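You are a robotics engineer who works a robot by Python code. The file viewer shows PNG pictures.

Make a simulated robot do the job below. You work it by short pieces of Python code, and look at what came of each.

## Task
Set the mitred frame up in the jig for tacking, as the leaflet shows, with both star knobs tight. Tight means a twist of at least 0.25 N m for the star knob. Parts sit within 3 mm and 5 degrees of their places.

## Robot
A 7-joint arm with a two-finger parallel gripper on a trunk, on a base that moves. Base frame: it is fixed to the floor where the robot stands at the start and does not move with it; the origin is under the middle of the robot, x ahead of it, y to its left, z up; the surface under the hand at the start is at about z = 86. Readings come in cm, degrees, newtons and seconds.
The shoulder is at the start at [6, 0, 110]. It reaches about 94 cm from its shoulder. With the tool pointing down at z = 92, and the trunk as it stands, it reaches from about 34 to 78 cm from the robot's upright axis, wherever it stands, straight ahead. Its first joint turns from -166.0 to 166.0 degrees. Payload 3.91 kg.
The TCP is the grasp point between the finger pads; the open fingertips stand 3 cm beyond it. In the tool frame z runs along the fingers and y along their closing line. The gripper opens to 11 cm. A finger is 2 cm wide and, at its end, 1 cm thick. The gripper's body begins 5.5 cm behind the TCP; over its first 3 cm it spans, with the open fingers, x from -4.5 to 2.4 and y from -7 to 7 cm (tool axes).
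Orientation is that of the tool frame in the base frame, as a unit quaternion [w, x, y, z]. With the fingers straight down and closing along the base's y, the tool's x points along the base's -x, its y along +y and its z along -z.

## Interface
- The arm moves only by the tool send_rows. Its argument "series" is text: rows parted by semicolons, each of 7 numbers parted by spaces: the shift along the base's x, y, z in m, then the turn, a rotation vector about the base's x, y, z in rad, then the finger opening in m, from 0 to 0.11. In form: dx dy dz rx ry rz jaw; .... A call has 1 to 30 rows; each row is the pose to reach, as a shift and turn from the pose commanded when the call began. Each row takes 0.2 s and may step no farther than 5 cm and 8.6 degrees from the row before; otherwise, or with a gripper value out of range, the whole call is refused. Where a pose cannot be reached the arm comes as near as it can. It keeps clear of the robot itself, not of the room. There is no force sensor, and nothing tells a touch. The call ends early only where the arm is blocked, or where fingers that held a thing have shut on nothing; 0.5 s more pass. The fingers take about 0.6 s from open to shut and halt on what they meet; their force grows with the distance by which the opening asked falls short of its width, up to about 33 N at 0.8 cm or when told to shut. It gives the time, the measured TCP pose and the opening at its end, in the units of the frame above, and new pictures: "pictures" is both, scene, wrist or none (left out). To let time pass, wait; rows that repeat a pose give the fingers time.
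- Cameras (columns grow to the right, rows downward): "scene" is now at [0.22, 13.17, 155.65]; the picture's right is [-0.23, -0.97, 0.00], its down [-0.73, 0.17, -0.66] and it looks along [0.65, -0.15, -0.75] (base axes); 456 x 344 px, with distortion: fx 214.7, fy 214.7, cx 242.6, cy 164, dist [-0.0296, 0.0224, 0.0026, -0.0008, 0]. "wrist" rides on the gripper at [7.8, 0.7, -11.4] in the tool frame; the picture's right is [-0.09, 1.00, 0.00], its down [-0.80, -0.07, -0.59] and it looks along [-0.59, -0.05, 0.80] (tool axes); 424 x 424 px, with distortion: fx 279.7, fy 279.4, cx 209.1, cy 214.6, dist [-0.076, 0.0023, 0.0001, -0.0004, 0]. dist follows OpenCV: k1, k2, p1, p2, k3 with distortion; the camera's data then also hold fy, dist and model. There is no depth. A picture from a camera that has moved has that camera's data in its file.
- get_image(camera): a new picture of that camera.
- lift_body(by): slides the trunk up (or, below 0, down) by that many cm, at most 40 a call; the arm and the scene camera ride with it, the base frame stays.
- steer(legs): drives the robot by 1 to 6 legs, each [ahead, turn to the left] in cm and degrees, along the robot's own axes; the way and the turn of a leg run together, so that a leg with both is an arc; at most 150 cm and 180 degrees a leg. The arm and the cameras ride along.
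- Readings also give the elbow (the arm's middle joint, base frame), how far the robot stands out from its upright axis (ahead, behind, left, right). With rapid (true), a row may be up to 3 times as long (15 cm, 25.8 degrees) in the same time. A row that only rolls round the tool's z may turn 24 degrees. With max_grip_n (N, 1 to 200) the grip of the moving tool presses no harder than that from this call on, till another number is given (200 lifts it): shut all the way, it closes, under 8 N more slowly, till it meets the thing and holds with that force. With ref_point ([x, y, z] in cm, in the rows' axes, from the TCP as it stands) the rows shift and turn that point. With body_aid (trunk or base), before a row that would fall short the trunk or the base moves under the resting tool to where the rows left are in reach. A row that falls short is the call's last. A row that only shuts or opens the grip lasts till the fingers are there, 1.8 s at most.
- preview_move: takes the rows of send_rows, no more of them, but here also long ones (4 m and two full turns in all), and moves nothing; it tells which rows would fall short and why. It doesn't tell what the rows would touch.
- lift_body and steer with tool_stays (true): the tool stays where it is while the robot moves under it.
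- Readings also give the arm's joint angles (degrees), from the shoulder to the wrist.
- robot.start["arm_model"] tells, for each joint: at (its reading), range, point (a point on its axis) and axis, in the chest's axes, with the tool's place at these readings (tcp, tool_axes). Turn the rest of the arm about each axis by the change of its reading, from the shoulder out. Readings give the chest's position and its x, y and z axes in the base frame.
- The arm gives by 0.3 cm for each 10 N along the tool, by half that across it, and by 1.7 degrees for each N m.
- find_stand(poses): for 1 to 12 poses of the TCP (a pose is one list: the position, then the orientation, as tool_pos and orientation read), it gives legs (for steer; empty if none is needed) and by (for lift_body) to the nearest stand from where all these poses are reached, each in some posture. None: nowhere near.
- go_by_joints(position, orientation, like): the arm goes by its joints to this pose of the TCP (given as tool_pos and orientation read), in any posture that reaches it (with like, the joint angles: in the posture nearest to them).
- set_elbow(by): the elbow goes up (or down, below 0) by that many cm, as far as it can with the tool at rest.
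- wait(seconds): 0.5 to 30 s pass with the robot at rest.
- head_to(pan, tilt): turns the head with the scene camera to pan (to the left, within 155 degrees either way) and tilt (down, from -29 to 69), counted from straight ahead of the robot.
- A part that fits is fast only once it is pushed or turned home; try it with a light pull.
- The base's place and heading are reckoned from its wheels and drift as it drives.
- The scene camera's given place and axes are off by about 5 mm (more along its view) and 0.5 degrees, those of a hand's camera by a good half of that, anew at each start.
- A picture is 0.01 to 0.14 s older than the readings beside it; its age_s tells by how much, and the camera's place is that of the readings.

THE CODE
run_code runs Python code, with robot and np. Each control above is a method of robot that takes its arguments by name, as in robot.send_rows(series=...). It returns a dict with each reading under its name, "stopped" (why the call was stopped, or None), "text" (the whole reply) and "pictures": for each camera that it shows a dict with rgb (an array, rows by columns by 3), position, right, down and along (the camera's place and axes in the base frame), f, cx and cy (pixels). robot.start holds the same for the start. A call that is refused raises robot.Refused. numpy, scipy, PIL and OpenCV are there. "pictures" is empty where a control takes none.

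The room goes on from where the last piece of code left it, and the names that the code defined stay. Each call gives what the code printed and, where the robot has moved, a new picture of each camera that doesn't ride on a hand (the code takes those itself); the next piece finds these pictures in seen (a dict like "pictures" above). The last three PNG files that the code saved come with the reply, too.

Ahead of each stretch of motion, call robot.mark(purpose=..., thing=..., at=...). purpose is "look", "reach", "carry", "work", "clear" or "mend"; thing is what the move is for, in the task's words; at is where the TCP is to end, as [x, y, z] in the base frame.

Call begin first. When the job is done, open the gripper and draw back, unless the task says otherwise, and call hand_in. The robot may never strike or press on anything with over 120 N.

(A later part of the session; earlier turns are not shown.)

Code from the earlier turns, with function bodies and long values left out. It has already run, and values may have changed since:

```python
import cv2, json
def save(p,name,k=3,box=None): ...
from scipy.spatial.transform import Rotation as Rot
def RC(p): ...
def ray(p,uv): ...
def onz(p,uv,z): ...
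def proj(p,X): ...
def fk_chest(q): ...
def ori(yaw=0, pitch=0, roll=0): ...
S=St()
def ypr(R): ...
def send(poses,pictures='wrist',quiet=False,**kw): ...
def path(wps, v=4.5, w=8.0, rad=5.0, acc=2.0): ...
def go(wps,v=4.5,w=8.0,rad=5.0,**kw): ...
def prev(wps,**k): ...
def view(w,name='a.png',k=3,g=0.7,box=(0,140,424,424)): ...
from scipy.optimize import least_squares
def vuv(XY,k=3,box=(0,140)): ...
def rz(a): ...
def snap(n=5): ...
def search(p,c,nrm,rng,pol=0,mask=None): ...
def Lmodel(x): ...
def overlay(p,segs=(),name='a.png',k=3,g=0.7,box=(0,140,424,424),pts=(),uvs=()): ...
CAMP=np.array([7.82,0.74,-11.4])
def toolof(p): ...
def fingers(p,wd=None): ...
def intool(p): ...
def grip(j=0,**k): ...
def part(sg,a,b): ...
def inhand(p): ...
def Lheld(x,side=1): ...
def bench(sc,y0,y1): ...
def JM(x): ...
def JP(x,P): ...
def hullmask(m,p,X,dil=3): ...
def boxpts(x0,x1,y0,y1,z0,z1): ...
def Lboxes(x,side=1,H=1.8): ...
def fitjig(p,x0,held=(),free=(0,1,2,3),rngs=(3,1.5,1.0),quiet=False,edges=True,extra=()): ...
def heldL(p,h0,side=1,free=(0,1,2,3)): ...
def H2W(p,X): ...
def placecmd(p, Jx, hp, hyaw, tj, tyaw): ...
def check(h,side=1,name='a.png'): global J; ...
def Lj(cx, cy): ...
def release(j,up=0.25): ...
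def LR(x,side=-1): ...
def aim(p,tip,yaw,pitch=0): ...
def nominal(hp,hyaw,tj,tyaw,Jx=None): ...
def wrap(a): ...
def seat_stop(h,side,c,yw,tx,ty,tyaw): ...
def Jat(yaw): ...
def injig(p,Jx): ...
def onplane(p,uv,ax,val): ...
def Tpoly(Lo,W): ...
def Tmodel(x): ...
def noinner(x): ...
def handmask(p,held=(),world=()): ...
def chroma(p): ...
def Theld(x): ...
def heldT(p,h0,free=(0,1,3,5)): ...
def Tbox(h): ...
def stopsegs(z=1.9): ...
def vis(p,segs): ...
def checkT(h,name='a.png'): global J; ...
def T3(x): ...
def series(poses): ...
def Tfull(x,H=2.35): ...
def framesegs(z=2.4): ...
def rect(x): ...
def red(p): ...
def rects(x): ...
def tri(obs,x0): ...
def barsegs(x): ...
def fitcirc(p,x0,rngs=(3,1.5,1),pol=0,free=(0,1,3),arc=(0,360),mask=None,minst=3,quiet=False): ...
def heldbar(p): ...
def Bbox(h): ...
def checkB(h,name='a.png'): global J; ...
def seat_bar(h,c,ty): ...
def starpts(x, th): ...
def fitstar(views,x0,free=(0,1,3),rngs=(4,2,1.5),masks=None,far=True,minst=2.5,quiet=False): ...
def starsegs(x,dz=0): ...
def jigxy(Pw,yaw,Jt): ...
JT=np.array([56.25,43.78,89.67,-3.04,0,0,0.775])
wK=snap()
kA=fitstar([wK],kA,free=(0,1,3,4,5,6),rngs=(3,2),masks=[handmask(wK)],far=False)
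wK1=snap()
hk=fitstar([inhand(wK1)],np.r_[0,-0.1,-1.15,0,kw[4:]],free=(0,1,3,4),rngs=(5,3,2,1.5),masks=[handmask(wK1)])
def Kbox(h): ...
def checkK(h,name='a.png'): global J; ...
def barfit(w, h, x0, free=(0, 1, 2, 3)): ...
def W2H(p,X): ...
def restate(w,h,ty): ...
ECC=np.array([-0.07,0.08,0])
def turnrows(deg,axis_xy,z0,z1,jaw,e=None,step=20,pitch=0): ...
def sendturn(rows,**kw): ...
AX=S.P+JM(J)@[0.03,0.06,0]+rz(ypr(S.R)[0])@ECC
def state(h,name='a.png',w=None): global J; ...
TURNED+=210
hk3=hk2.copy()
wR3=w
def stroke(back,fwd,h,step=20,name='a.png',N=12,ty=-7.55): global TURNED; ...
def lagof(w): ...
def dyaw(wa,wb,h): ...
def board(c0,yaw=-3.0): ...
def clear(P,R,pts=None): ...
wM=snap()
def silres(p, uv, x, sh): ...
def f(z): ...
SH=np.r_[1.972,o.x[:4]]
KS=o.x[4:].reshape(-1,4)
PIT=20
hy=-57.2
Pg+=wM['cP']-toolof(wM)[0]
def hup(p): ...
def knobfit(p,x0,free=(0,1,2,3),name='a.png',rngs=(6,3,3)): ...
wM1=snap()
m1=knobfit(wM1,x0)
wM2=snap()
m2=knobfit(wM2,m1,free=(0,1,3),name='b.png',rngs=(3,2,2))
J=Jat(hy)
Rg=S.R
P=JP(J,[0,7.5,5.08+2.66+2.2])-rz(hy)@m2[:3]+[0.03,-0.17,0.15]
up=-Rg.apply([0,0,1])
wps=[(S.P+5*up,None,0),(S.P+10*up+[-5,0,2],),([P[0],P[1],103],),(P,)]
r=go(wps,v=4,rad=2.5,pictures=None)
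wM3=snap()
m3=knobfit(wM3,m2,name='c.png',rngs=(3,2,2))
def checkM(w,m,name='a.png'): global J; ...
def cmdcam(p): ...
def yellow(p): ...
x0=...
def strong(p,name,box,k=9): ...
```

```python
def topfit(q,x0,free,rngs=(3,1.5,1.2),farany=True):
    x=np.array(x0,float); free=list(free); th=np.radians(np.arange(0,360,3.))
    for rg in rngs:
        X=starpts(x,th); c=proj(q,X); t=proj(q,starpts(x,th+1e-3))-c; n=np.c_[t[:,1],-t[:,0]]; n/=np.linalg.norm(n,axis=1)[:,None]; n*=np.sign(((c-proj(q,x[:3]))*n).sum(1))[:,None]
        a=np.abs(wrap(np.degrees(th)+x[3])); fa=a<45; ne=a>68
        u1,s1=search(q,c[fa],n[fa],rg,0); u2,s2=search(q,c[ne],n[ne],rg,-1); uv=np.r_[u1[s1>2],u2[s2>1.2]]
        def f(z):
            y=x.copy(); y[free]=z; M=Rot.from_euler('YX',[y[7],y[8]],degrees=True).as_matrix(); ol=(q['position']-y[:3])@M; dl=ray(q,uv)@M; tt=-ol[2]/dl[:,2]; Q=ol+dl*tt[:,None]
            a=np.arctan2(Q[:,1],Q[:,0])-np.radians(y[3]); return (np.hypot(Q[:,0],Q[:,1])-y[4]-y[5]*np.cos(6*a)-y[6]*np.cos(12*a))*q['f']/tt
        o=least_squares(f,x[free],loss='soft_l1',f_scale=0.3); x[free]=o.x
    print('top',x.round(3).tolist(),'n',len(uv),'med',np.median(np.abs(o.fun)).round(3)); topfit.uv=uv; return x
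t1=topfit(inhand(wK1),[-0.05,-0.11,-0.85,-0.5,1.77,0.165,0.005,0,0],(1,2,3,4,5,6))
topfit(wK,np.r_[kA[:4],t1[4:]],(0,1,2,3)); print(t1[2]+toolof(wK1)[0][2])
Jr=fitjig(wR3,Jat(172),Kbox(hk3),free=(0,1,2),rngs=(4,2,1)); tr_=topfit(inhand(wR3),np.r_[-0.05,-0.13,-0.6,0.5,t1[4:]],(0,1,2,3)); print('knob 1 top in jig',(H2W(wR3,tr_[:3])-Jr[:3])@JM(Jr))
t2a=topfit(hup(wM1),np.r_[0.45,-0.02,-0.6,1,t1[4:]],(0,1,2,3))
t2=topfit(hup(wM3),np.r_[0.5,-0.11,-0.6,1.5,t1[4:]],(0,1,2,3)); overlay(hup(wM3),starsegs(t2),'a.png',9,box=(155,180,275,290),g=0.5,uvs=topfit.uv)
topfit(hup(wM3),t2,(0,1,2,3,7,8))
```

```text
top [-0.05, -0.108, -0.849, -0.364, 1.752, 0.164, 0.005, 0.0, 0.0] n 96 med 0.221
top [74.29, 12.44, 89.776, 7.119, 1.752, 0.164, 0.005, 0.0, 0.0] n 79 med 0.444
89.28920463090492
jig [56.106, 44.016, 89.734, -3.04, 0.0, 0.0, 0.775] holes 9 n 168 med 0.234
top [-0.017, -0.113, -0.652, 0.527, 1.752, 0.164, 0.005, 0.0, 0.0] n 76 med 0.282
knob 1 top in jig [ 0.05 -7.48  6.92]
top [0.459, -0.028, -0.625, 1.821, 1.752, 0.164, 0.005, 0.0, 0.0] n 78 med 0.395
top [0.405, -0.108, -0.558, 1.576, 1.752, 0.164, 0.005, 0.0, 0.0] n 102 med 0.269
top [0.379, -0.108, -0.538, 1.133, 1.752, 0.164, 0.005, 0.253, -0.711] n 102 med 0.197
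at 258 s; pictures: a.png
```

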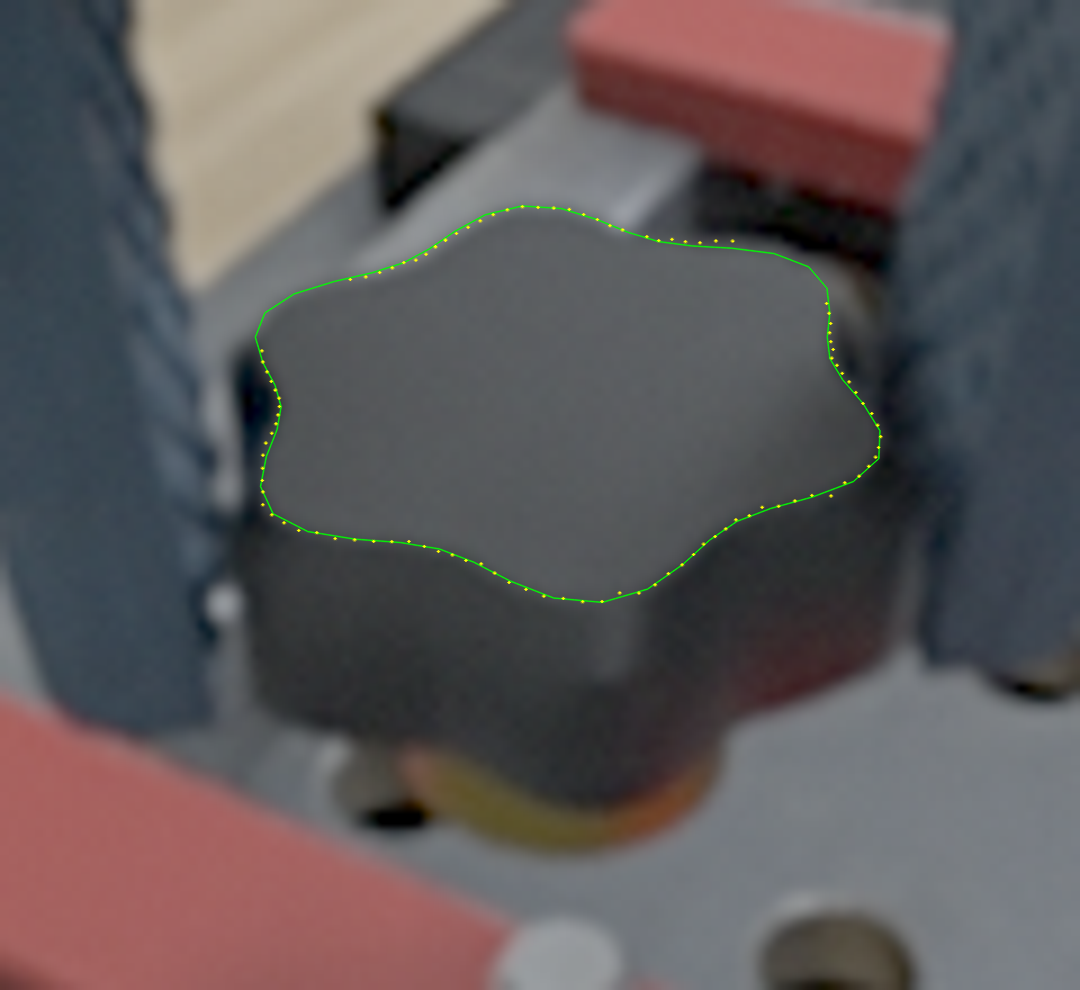

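```python
m4=np.array([0.46,-0.108,-0.9,1.3,0,0])
def studrel(w,m,c):
    q=hup(w); yaw=ypr(toolof(w)[1])[0]; s0=m[:3]+rz(J[3]-yaw)@(np.array([0,7.5,5.08])-c); print('stud by holes (level hand frame)',s0.round(3))
    return s0
c=checkM(wM3,m4); s0=studrel(wM3,m4,c); fitcirc(hup(wM3),np.r_[s0,0.43],rngs=(2,1.5),arc=(-80,80))
r=go([(S.P+JM(J)@[-c[0],7.5-c[1],8.15-c[2]],None,0)],v=1,pictures=None)
w=snap(); c=checkM(w,m4); studrel(w,m4,c); view(w,'b.png',9,box=(155,200,275,310),g=0.5)
```

```text
jig [55.901, 43.751, 89.793, -3.04, 0.0, 0.0, 0.775] holes 7 n 140 med 0.221
knob in jig [-0.167, 7.604, 10.066] tool [-57.14  19.92  -0.21]
stud by holes (level hand frame) [ 0.64 -0.03 -5.89]
circ [0.696, -0.043, -5.886, 0.413] n 18 med 0.097
t 259.0 stopped None | pos [56.42, 51.96, 98.78] cmd [56.4  51.79 98.88] ypr [-57.24  19.86  -0.32] w 4.14 | q [22.8, 35.1, -68.0, 129.5, 32.5, 28.7, 32.2] base [15.47, 46.83, 86.2] chest z 110.02
jig [56.015, 43.882, 89.686, -3.04, 0.0, 0.0, 0.775] holes 7 n 129 med 0.158
knob in jig [0.048, 7.509, 8.194] tool [-57.21  19.88  -0.04]
stud by holes (level hand frame) [ 0.44 -0.15 -4.01]
at 259 s; pictures: scene, a.png, b.png
```

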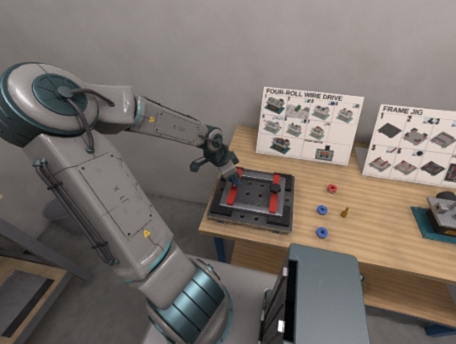

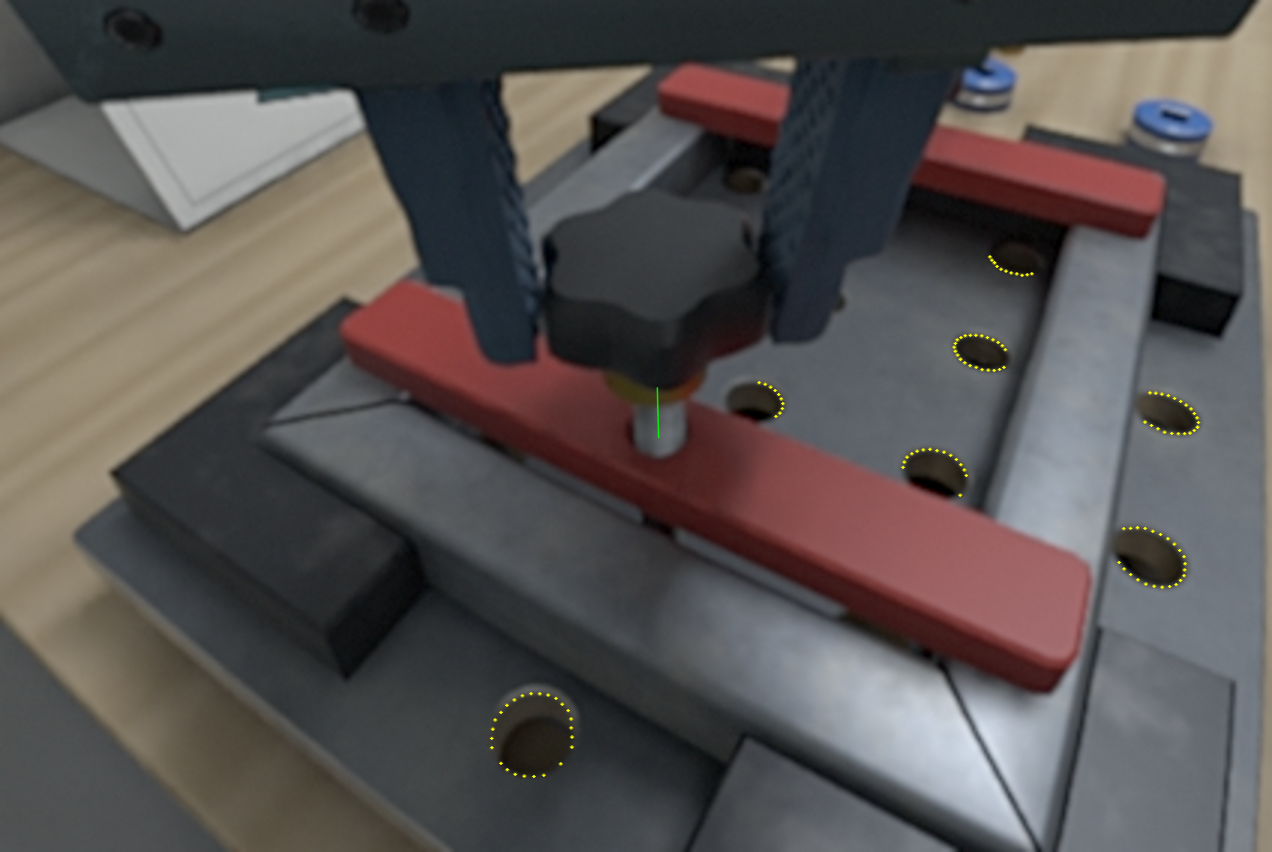

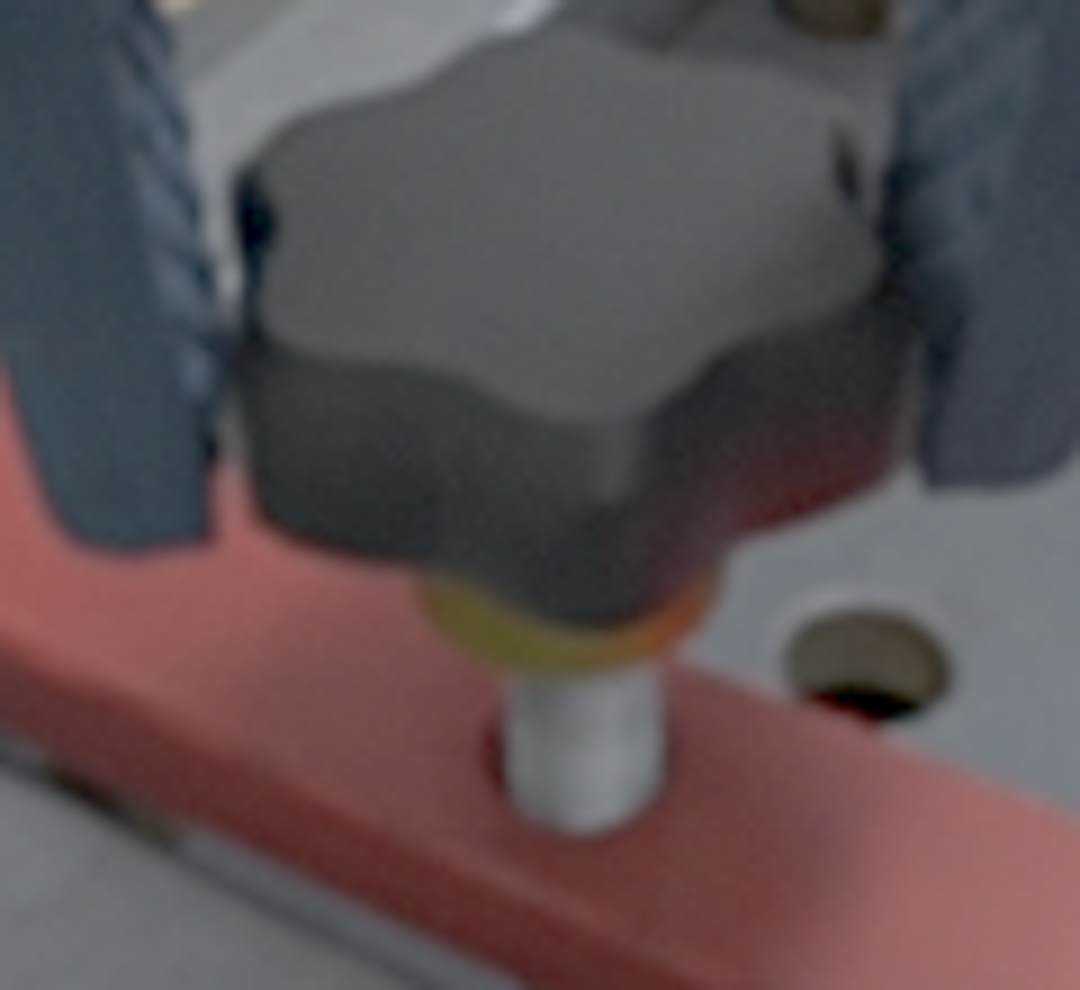

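```python
P=S.P+rz(hy)@[0.02,-0.06,0]
send([(P+[0,0,-d],S.R,0) for d in(0.08,0.28,0.55,0.8,1.0,1.15)],pictures=None)
w=snap(); c=checkM(w,m4); studrel(w,m4,c); topfit(hup(w),t2,(0,1,2,3)); view(w,'b.png',9,box=(155,200,275,310),g=0.5)
```

```text
t 260.7 stopped None | pos [56.29, 51.88, 97.53] cmd [56.36 51.74 97.73] ypr [-57.24  19.86  -0.32] w 4.13 | q [24.8, 35.6, -65.3, 130.1, 34.0, 26.8, 31.4] base [15.47, 46.83, 86.2] chest z 110.01
jig [55.988, 43.882, 89.687, -3.04, 0.0, 0.0, 0.775] holes 6 n 117 med 0.212
knob in jig [-0.013, 7.471, 6.951] tool [-57.26  19.87  -0.16]
stud by holes (level hand frame) [ 0.44 -0.08 -2.77]
top [0.398, -0.107, -0.572, 0.929, 1.752, 0.164, 0.005, 0.0, 0.0] n 94 med 0.25
at 261 s; pictures: scene, a.png, b.png
```

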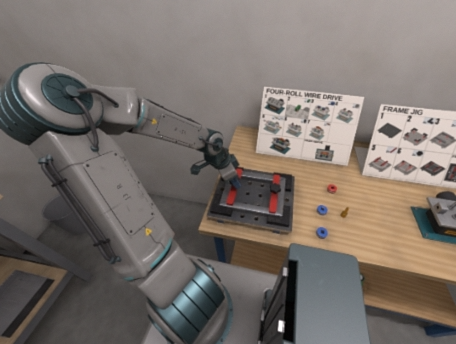

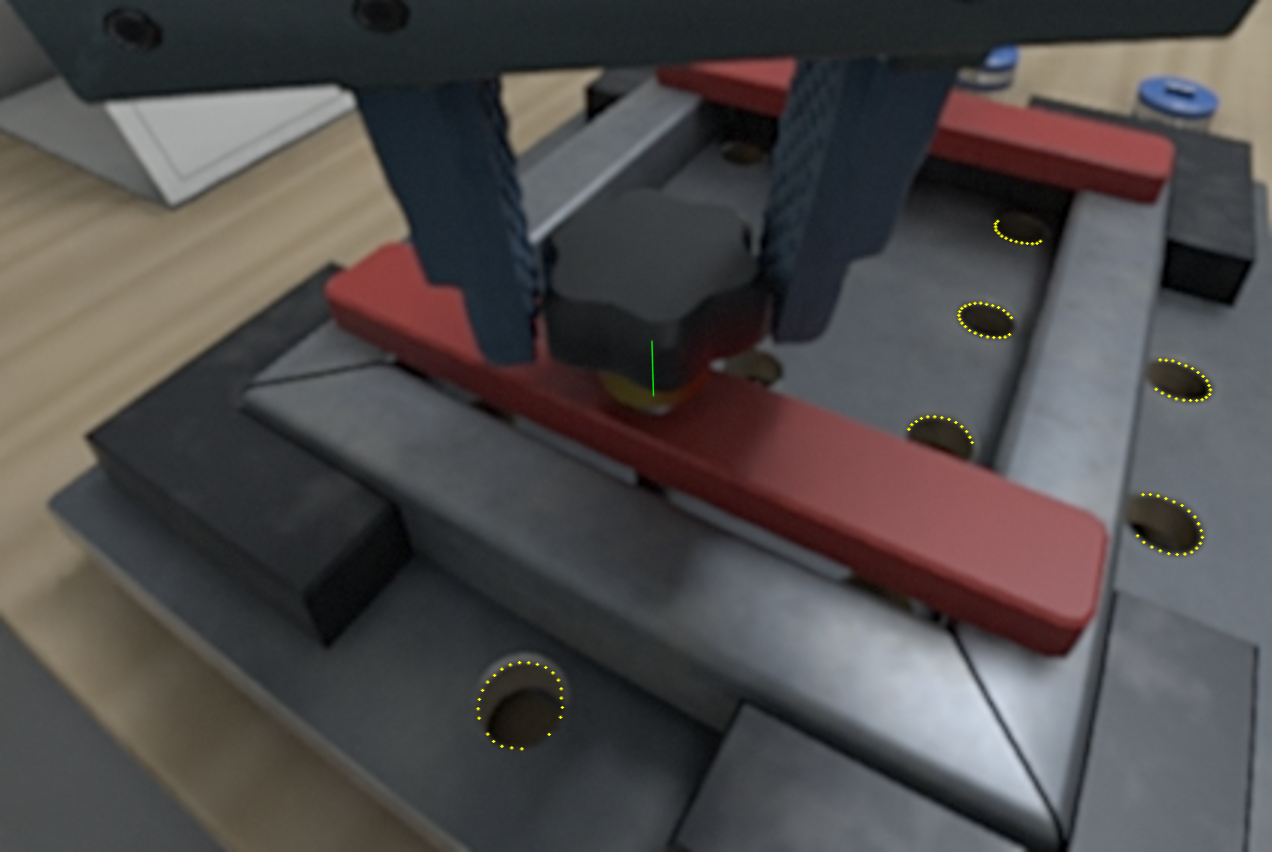

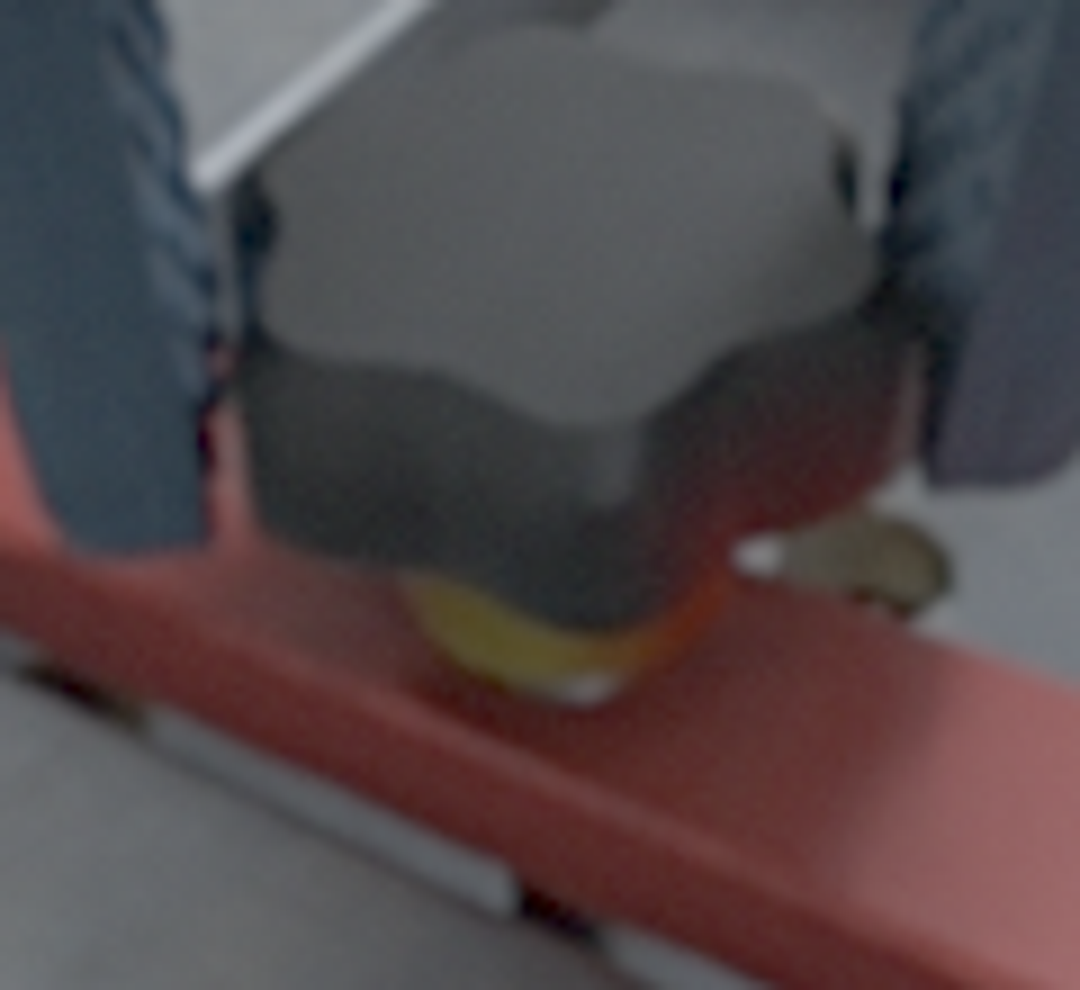

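```python
AXR=AX.copy(); print(AXR, AXR+JM(JT)@[0,15,0]); AX=np.array([56.62,51.38,0])
robot.mark(purpose='work',thing='star knob',at=[56.6,51.4,97.2])
y1=hy+1.3+180; Pe=np.r_[AX[:2],97.75]-rz(y1)@ECC
e0=(np.r_[AX[:2],S.P[2]]-S.P)@rz(hy); z0=S.P[2]
rows=[(S.P,S.R,5.7)]
for f_,dy in((0.15,0.5),(0.47,2.5),(0.8,7),(1,14)):
    y=hy+dy; rows.append((np.r_[AX[:2],z0+f_*(97.75-z0)]-rz(y)@(e0+(ECC-e0)*f_),ori(y,PIT*(1-f_)),5.7))
for dy in(28,48,70,92,114,136,157,174,181.3):
    y=hy+dy; rows.append((np.r_[AX[:2],97.75]-rz(y)@ECC,ori(y),5.7))
r=sendturn(rows); print(r["joints allow a turn about the tool's z of"])
w,k,c=state(hk3); tt=topfit(inhand(w),np.r_[-0.05,-0.11,-0.7,0,t1[4:]],(0,1,2,3),rngs=(5,3,1.5,1.2)); print('knob top in jig',(H2W(w,tt[:3])-J[:3])@JM(J)); restate(w,hk3,7.5)
```

```text
[55.74 36.24 97.7 ] [56.54 51.22 97.7 ]
t 264.1 stopped None | pos [56.48, 51.58, 97.61] cmd [56.65 51.48 97.75] ypr [124.46   0.3    0.16] w 5.64 | q [79.6, 21.4, -9.9, 122.7, 6.3, 36.6, -132.0] base [15.47, 46.83, 86.2] chest z 110.01
[360.0, -90.0]
knob in hand [-0.02, 0.02, -1.02, -0.54] | in jig [0.13, 7.63, 6.93] holes 5 | yaw lag 0.22 0.36 tilt [0.28 0.06] pos-cmd [-0.16  0.15 -0.12] z 97.63 fk z 97.56
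top [-0.116, 0.035, -0.626, -0.463, 1.752, 0.164, 0.005, 0.0, 0.0] n 96 med 0.203
knob top in jig [0.04 7.47 7.32]
before [-0.29  0.15 -3.88] [0.07 0.37 2.85] [-0.16  0.15 -0.12]
at 264 s; pictures: scene, a.png
```

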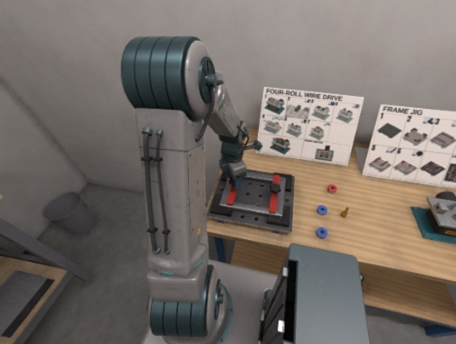

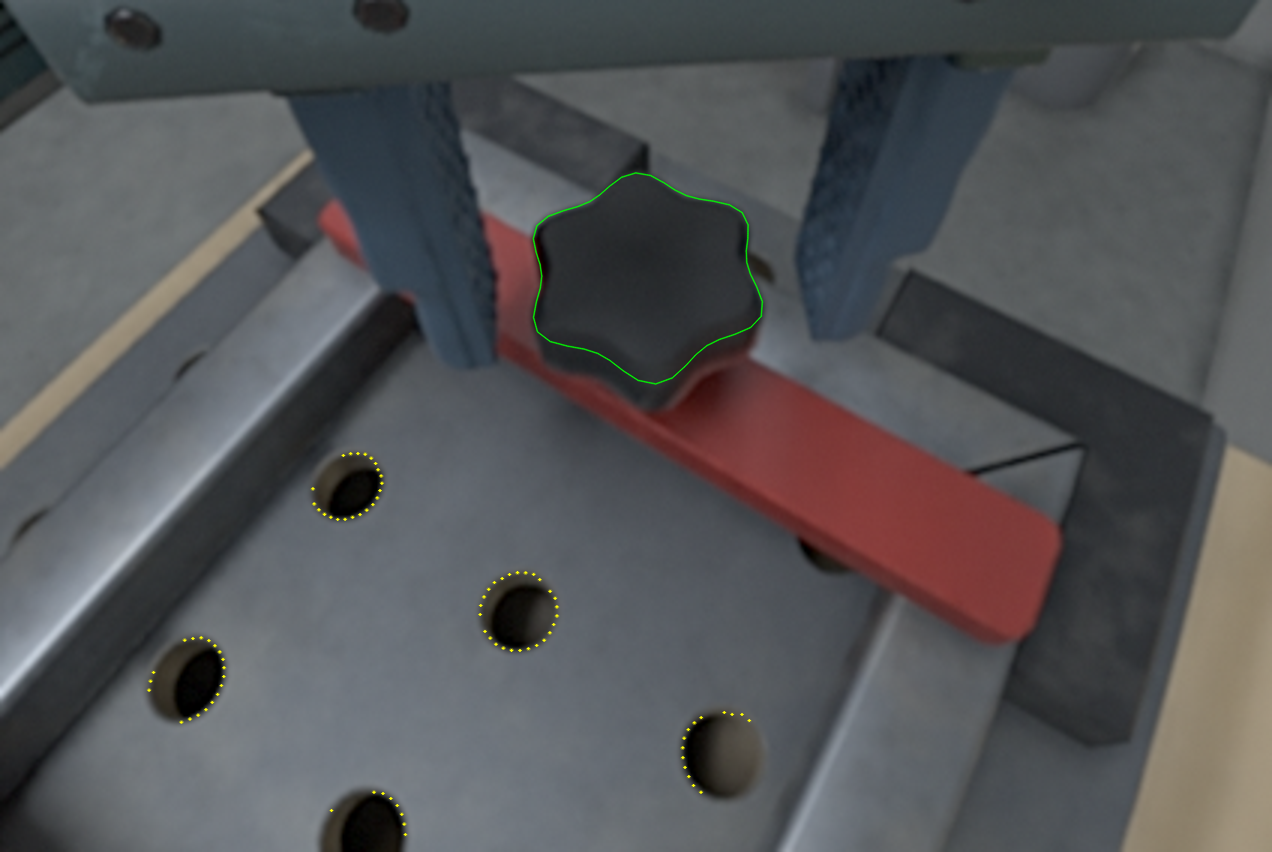

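```python
import inspect
print(S.P,ypr(S.R),S.jaw,AX,TURNED,ECC)
```

```text
[56.65 51.48 97.75] [124.1  -0.    0. ] 5.7 [56.62 51.38  0.  ] 1560 [-0.07  0.08  0.  ]
at 264 s; pictures: none, as the robot has not moved
```

```python
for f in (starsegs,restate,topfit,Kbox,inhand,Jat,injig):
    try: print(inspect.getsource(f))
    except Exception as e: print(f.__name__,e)
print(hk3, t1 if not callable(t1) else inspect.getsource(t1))
w=snap(); save(w,'a.png',2)
```

```text
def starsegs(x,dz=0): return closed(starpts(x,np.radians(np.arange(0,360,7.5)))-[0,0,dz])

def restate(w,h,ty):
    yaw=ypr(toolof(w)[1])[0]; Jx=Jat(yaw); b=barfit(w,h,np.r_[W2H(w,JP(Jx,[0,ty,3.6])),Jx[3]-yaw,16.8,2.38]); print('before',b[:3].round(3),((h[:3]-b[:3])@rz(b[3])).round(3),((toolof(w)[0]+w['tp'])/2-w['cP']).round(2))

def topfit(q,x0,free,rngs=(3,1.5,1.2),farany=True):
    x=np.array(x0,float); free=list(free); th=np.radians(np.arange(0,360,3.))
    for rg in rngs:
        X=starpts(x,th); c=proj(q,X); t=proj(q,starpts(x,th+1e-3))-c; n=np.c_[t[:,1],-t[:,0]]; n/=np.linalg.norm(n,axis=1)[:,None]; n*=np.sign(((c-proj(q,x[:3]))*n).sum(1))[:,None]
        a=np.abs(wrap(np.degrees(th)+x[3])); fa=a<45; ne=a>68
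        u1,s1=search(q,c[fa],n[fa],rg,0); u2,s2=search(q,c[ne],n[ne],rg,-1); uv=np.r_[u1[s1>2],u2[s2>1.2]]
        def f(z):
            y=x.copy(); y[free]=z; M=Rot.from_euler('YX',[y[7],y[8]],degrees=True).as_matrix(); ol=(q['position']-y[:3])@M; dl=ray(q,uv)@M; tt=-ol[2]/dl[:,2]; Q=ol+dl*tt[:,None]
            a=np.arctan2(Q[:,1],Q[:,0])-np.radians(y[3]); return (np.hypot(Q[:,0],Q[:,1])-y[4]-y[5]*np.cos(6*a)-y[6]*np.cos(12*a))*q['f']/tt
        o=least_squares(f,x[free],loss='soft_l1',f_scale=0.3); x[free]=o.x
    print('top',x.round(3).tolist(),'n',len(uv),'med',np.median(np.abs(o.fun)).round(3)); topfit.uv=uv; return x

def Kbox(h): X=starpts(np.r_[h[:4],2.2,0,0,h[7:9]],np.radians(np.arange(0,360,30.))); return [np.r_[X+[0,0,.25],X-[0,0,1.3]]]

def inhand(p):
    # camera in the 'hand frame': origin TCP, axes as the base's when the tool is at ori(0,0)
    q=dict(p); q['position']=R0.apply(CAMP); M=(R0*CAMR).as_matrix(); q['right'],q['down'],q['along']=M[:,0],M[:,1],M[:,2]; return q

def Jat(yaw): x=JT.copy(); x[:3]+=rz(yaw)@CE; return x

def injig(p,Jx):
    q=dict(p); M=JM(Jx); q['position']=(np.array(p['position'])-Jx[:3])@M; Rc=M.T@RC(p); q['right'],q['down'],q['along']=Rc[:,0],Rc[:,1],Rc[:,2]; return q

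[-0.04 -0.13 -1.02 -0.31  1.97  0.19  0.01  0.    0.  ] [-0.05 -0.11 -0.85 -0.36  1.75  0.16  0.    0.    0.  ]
at 264 s; pictures: a.png
```

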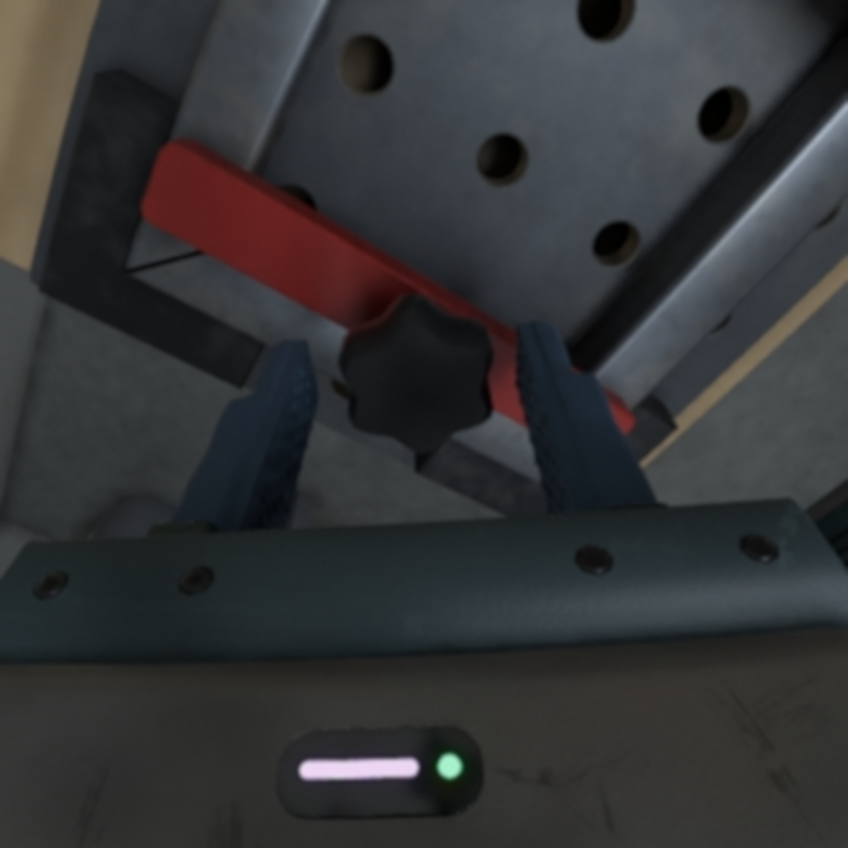

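```python
AX=np.array([56.54,51.23,0]); TURNED=0
yaw=ypr(S.R)[0]
P=np.r_[AX[:2],97.8]-rz(yaw)@ECC
robot.mark(purpose='work',thing='star knob',at=[56.5,51.2,97.1])
r=send([(P,S.R,5.0),(P,S.R,0)],pictures=None,max_grip_n=18)
w,k,c=state(hk3)
x=topfit(inhand(w),np.r_[t1[:3],k[3],t1[4:]],(0,1,2,3))
print(((H2W(w,x[:3])-J[:3])@JM(J)).round(2), inhand(w)['position'])
```

```text
t 265.3 stopped None | pos [56.45, 51.47, 97.89] cmd [56.57 51.33 97.8 ] ypr [124.05   0.2    0.11] w 4.15 | q [79.7, 21.1, -10.0, 122.8, 6.3, 36.8, -131.9] base [15.47, 46.83, 86.2] chest z 110.01
knob in hand [-0.07, -0.1, -1.02, 0.44] | in jig [0.04, 7.5, 7.06] holes 5 | yaw lag 0.00 -0.05 tilt [ 0.25 -0.03] pos-cmd [-0.05  0.14  0.01] z 97.81 fk z 97.74
top [-0.096, -0.104, -0.712, -0.22, 1.752, 0.164, 0.005, 0.0, 0.0] n 93 med 0.213
[0.05 7.44 7.37] [-7.82  0.74 11.4 ]
at 265 s; pictures: scene, a.png
```

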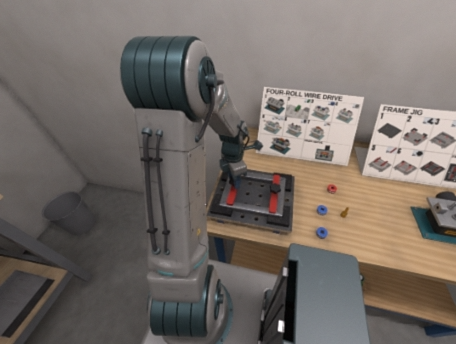

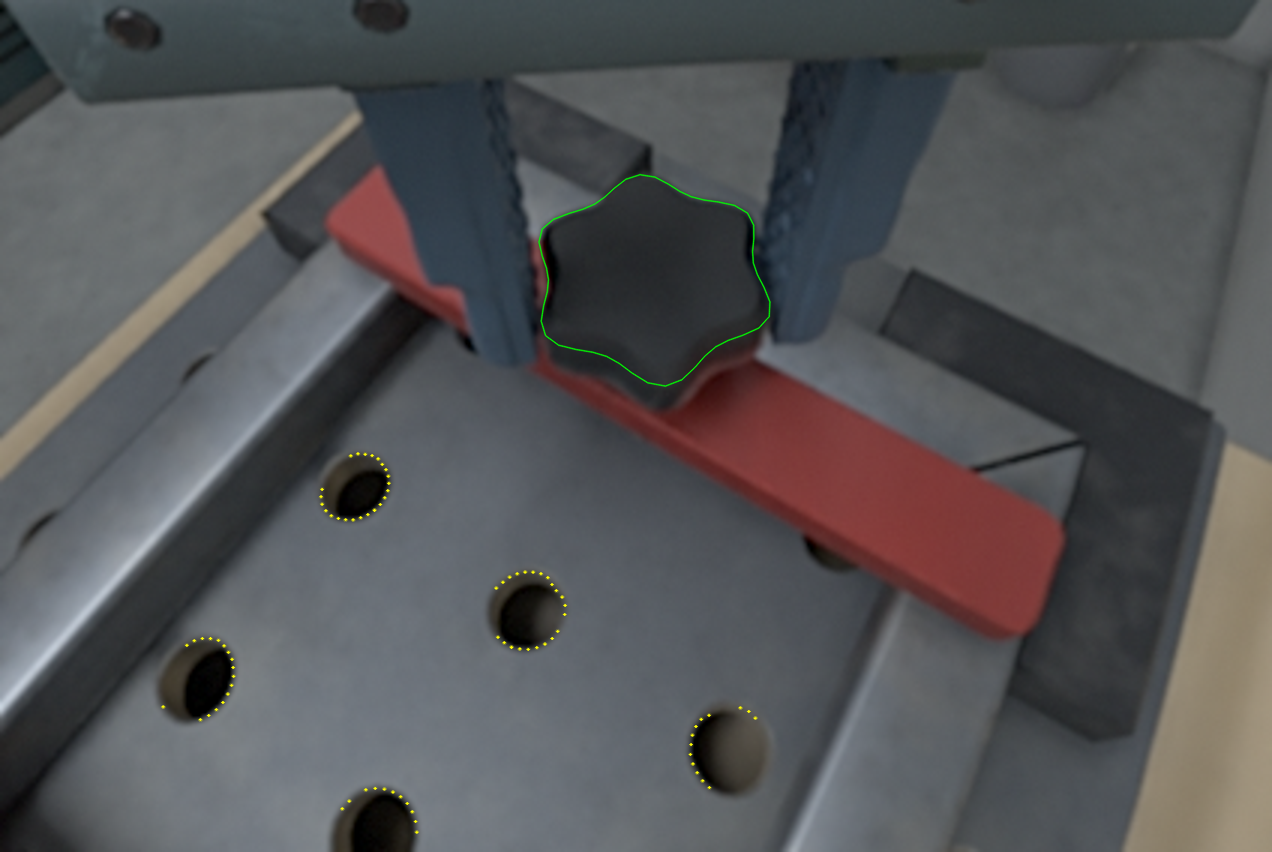

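```python
r=sendturn(turnrows(-360,AX,97.62,97.47,0)); TURNED+=360
w,k,c=state(hk3)
x=topfit(inhand(w),np.r_[t1[:3],k[3],t1[4:]],(0,1,2,3))
print(((H2W(w,x[:3])-J[:3])@JM(J)).round(2))
```

```text
t 269.7 stopped None | pos [56.56, 51.47, 97.5] cmd [56.57 51.33 97.47] ypr [124.46   0.11  -0.2 ] w 4.15 | q [28.6, 67.7, -89.5, 123.1, 71.5, 77.8, 172.2] base [15.47, 46.84, 86.2] chest z 110.1
knob in hand [-0.08, -0.1, -1.02, -0.02] | in jig [0.07, 7.51, 6.92] holes 5 | yaw lag 0.36 0.36 tilt [ 0.06 -0.11] pos-cmd [-0.01  0.25  0.12] z 97.59 fk z 97.61
top [-0.064, -0.111, -0.771, -0.368, 1.752, 0.164, 0.005, 0.0, 0.0] n 91 med 0.226
[0.07 7.48 7.17]
at 270 s; pictures: scene, a.png
```

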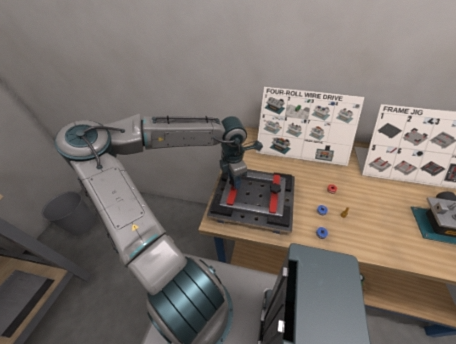

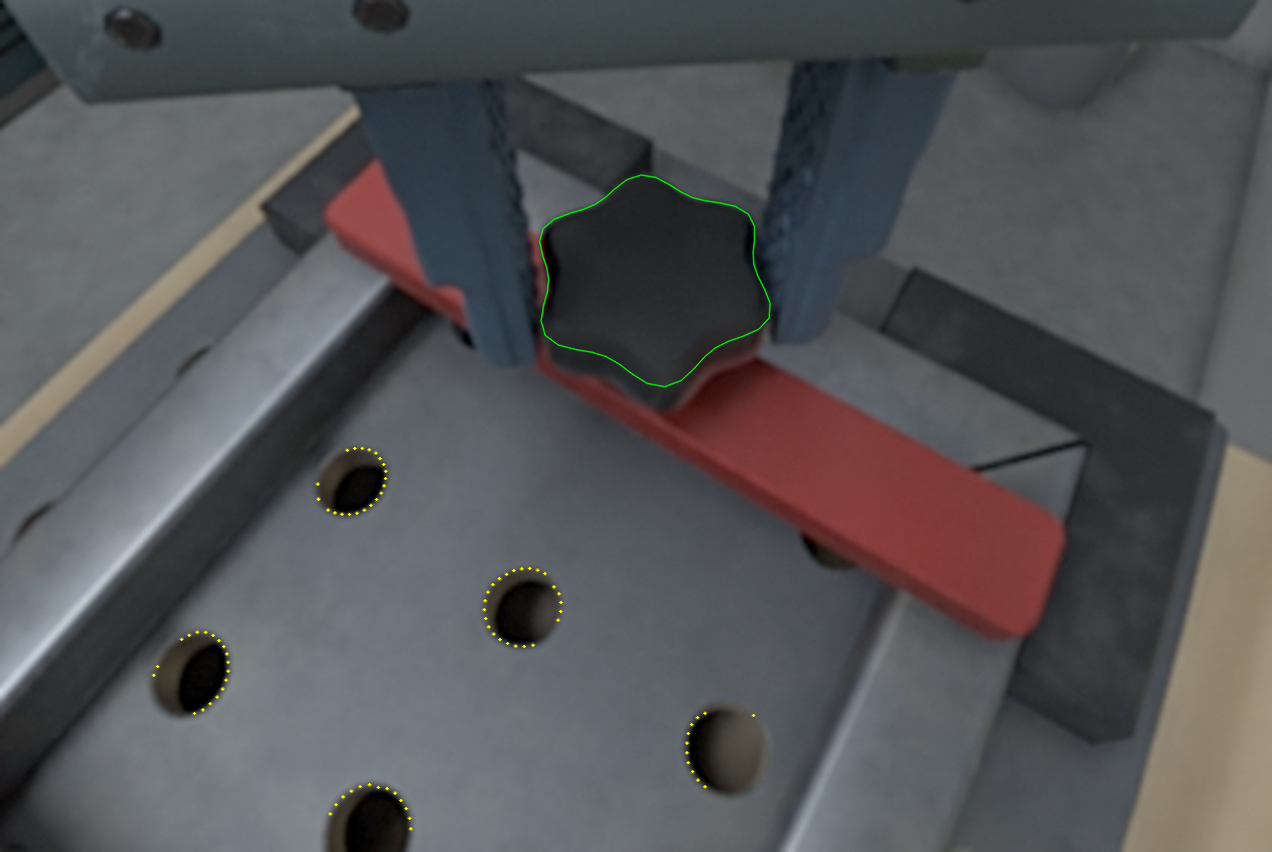

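```python
print(S.last['elbow'] if 'elbow' in S.last else [k for k in S.last])
AX=np.array([56.54,51.35,0])
w,k,c=stroke(360,300,hk3,N=12,ty=7.5)
x=topfit(inhand(w),np.r_[t1[:3],k[3],t1[4:]],(0,1,2,3))
print(((H2W(w,x[:3])-J[:3])@JM(J)).round(2))
```

```text
[37.62, 80.31, 124.18]
t 275.5 stopped None | pos [56.47, 51.47, 97.34] cmd [56.57 51.45 97.47] ypr [124.21   0.05   0.15] w 4.16 | q [67.3, 22.8, -24.3, 123.0, 15.2, 37.1, -140.0] base [15.47, 46.83, 86.2] chest z 110.06
knob in hand [0.06, -0.12, -1.02, 0.22] | in jig [0.01, 7.55, 6.69] holes 5 | yaw lag 0.12 0.11 tilt [-0.03  0.09] pos-cmd [-0.08  0.15 -0.08] z 97.39 fk z 97.46
before [-0.25 -0.1  -3.88] [-0.11  0.18  2.86] [-0.08  0.15 -0.08]
t 279.3 stopped None | pos [56.32, 51.43, 97.19] cmd [56.46 51.42 97.35] ypr [-176.1    -0.11    0.23] w 4.16 | q [28.9, 60.8, -84.5, 123.3, 67.5, 70.0, 115.5] base [15.47, 46.83, 86.2] chest z 110.08
turned 660
knob in hand [0.08, -0.1, -1.02, -0.09] | in jig [0.06, 7.57, 6.54] holes 7 | yaw lag -0.17 -0.20 tilt [-0.14  0.25] pos-cmd [-0.11  0.02 -0.13] z 97.22 fk z 97.29
top [-0.606, 0.001, 0.114, -0.989, 1.752, 0.164, 0.005, 0.0, 0.0] n 61 med 0.289
[0.63 7.51 7.68]
at 279 s; pictures: scene, a.png
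```

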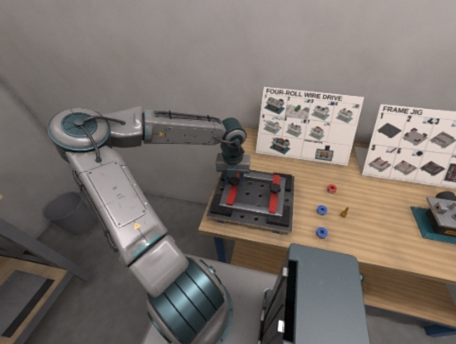

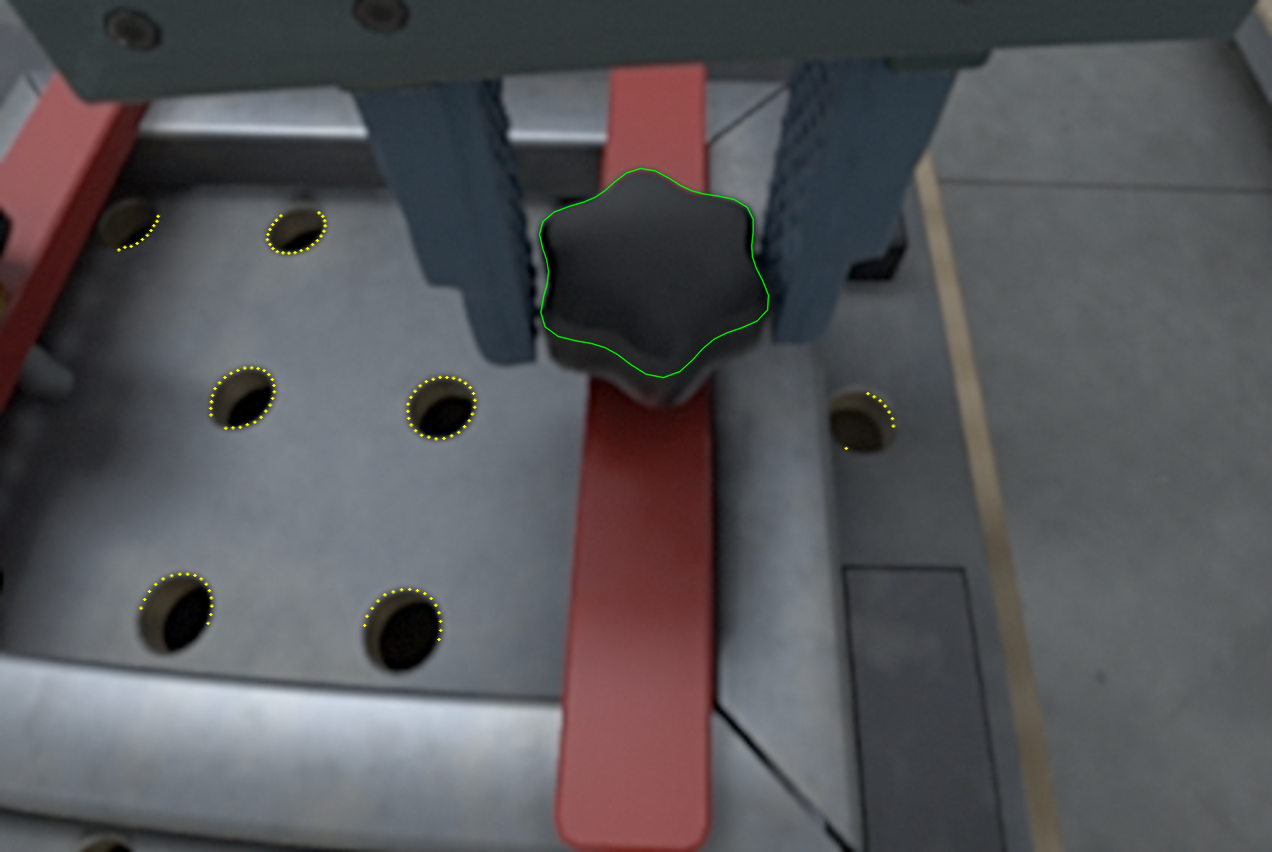

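```python
def stroke(back,fwd,h,step=20,name='a.png',N=12,ty=7.5,up=0):
    global TURNED
    if back:
        rows=[(S.P,S.R,5.4)]+turnrows(back,AX,S.P[2],S.P[2]+up,5.4,step=23); rows.append((rows[-1][0],rows[-1][1],0))
        r=sendturn(rows,max_grip_n=N); assert r['stopped'] is None and 4.0<r['width']<4.35
        w,_,_=state(h,None); restate(w,h,ty)
    r=sendturn(turnrows(-fwd,AX,S.P[2],S.P[2]-0.145*fwd/360,0,step=step)); TURNED+=fwd; print('turned',TURNED)
    return state(h,name)
AX=np.array([56.5,51.38,0])
w,k,c=stroke(300,300,hk3,N=12,ty=7.5,up=0.3)
x=topfit(inhand(w),np.r_[t1[:3],k[3],t1[4:]],(0,1,3))
```

```text
t 284.6 stopped None | pos [56.33, 51.57, 97.5] cmd [56.53 51.48 97.65] ypr [124.31  -0.05   0.1 ] w 4.16 | q [65.8, 22.9, -26.0, 123.1, 16.1, 37.2, -140.7] base [15.47, 46.83, 86.2] chest z 110.04
knob in hand [-0.23, -0.1, -1.02, 1.1] | in jig [-0.02, 7.61, 6.85] holes 5 | yaw lag 0.06 0.21 tilt [-0.17  0.12] pos-cmd [-0.16  0.09 -0.2 ] z 97.46 fk z 97.52
before [-0.31 -0.09 -4.04] [-0.13  0.23  3.02] [-0.16  0.09 -0.2 ]
t 288.5 stopped None | pos [56.6, 51.43, 97.38] cmd [56.42 51.45 97.53] ypr [-176.45   -0.45    0.13] w 4.16 | q [28.8, 60.8, -84.8, 123.3, 67.6, 70.2, 115.8] base [15.47, 46.83, 86.2] chest z 110.1
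turned 960
knob in hand [-0.05, -0.07, -1.02, 6.72] | in jig [0.17, 7.58, 6.73] holes 7 | yaw lag -0.68 -0.55 tilt [-0.4   0.08] pos-cmd [ 0.13  0.01 -0.13] z 97.40 fk z 97.45
top [0.041, -0.093, -0.849, 6.351, 1.752, 0.164, 0.005, 0.0, 0.0] n 77 med 0.366
at 288 s; pictures: scene, a.png
```

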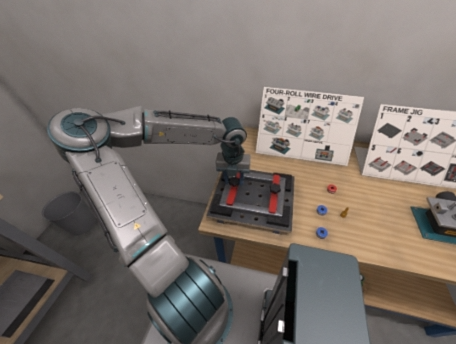

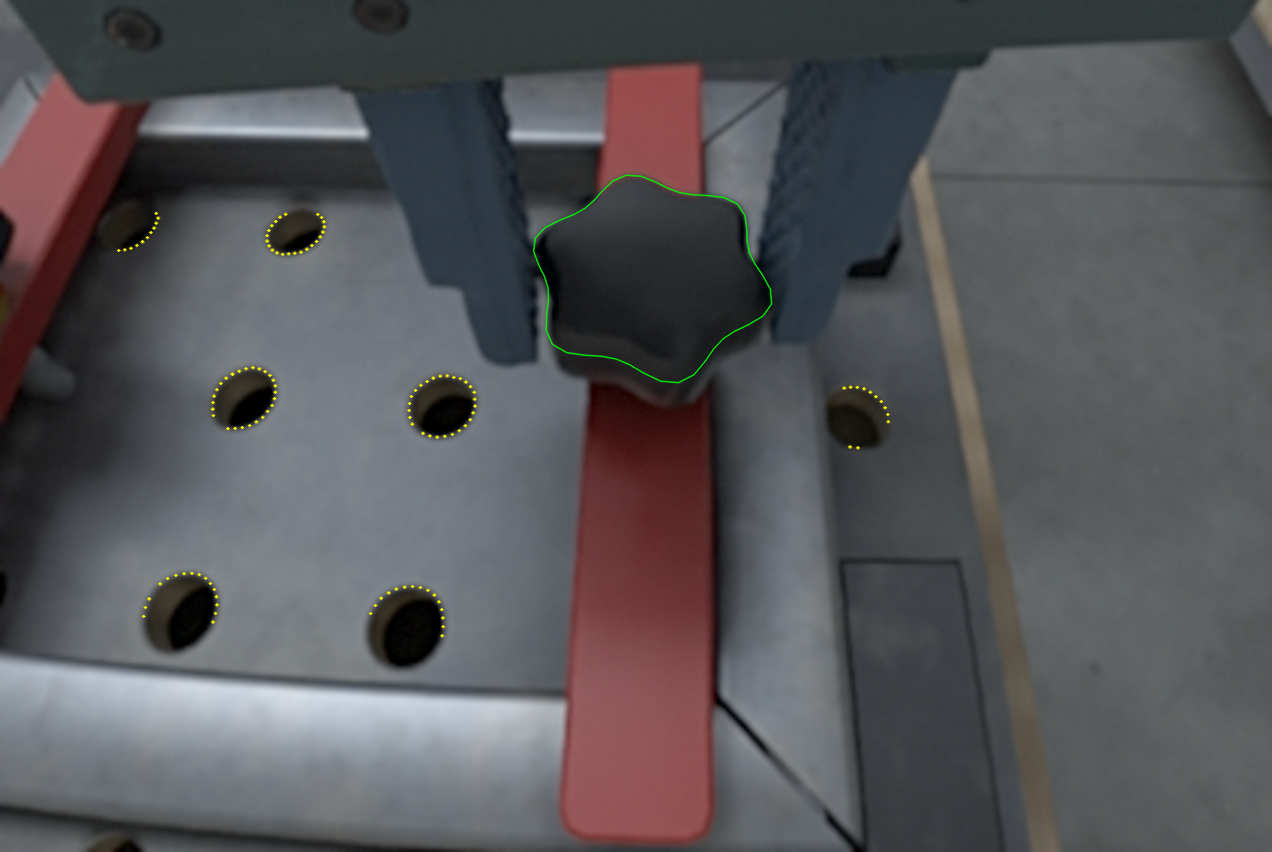

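```python
AX=np.array([56.56,51.33,0])
w,k,c=stroke(306,300,hk3,N=14,ty=7.5,up=0.0)
x=topfit(inhand(w),np.r_[t1[:3],k[3],t1[4:]],(0,1,3))
```

```text
t 293.4 stopped None | pos [56.39, 51.65, 97.49] cmd [56.58 51.44 97.53] ypr [130.31   0.01   0.26] w 4.17 | q [67.7, 22.8, -23.7, 122.9, 14.6, 37.1, -145.5] base [15.47, 46.83, 86.2] chest z 110.04
knob in hand [-0.16, -0.12, -1.02, 0.3] | in jig [0.0, 7.6, 6.62] holes 5 | yaw lag 0.02 0.21 tilt [-0.05  0.4 ] pos-cmd [-0.17  0.23 -0.06] z 97.47 fk z 97.44
before [-0.25 -0.01 -3.7 ] [-0.06  0.24  2.68] [-0.17  0.23 -0.06]
t 297.2 stopped None | pos [56.38, 51.43, 97.32] cmd [56.48 51.4  97.41] ypr [-170.36    0.11   -0.01] w 4.15 | q [29.1, 60.5, -84.3, 123.3, 67.2, 69.9, 109.8] base [15.47, 46.83, 86.2] chest z 110.09
turned 1260
knob in hand [-0.17, -0.07, -1.02, 0.32] | in jig [-0.03, 7.54, 6.53] holes 8 | yaw lag -0.38 -0.46 tilt [-0.06  0.13] pos-cmd [-0.06  0.07 -0.07] z 97.34 fk z 97.29
top [-0.08, -0.093, -0.849, -0.213, 1.752, 0.164, 0.005, 0.0, 0.0] n 71 med 0.288
at 297 s; pictures: scene, a.png
```

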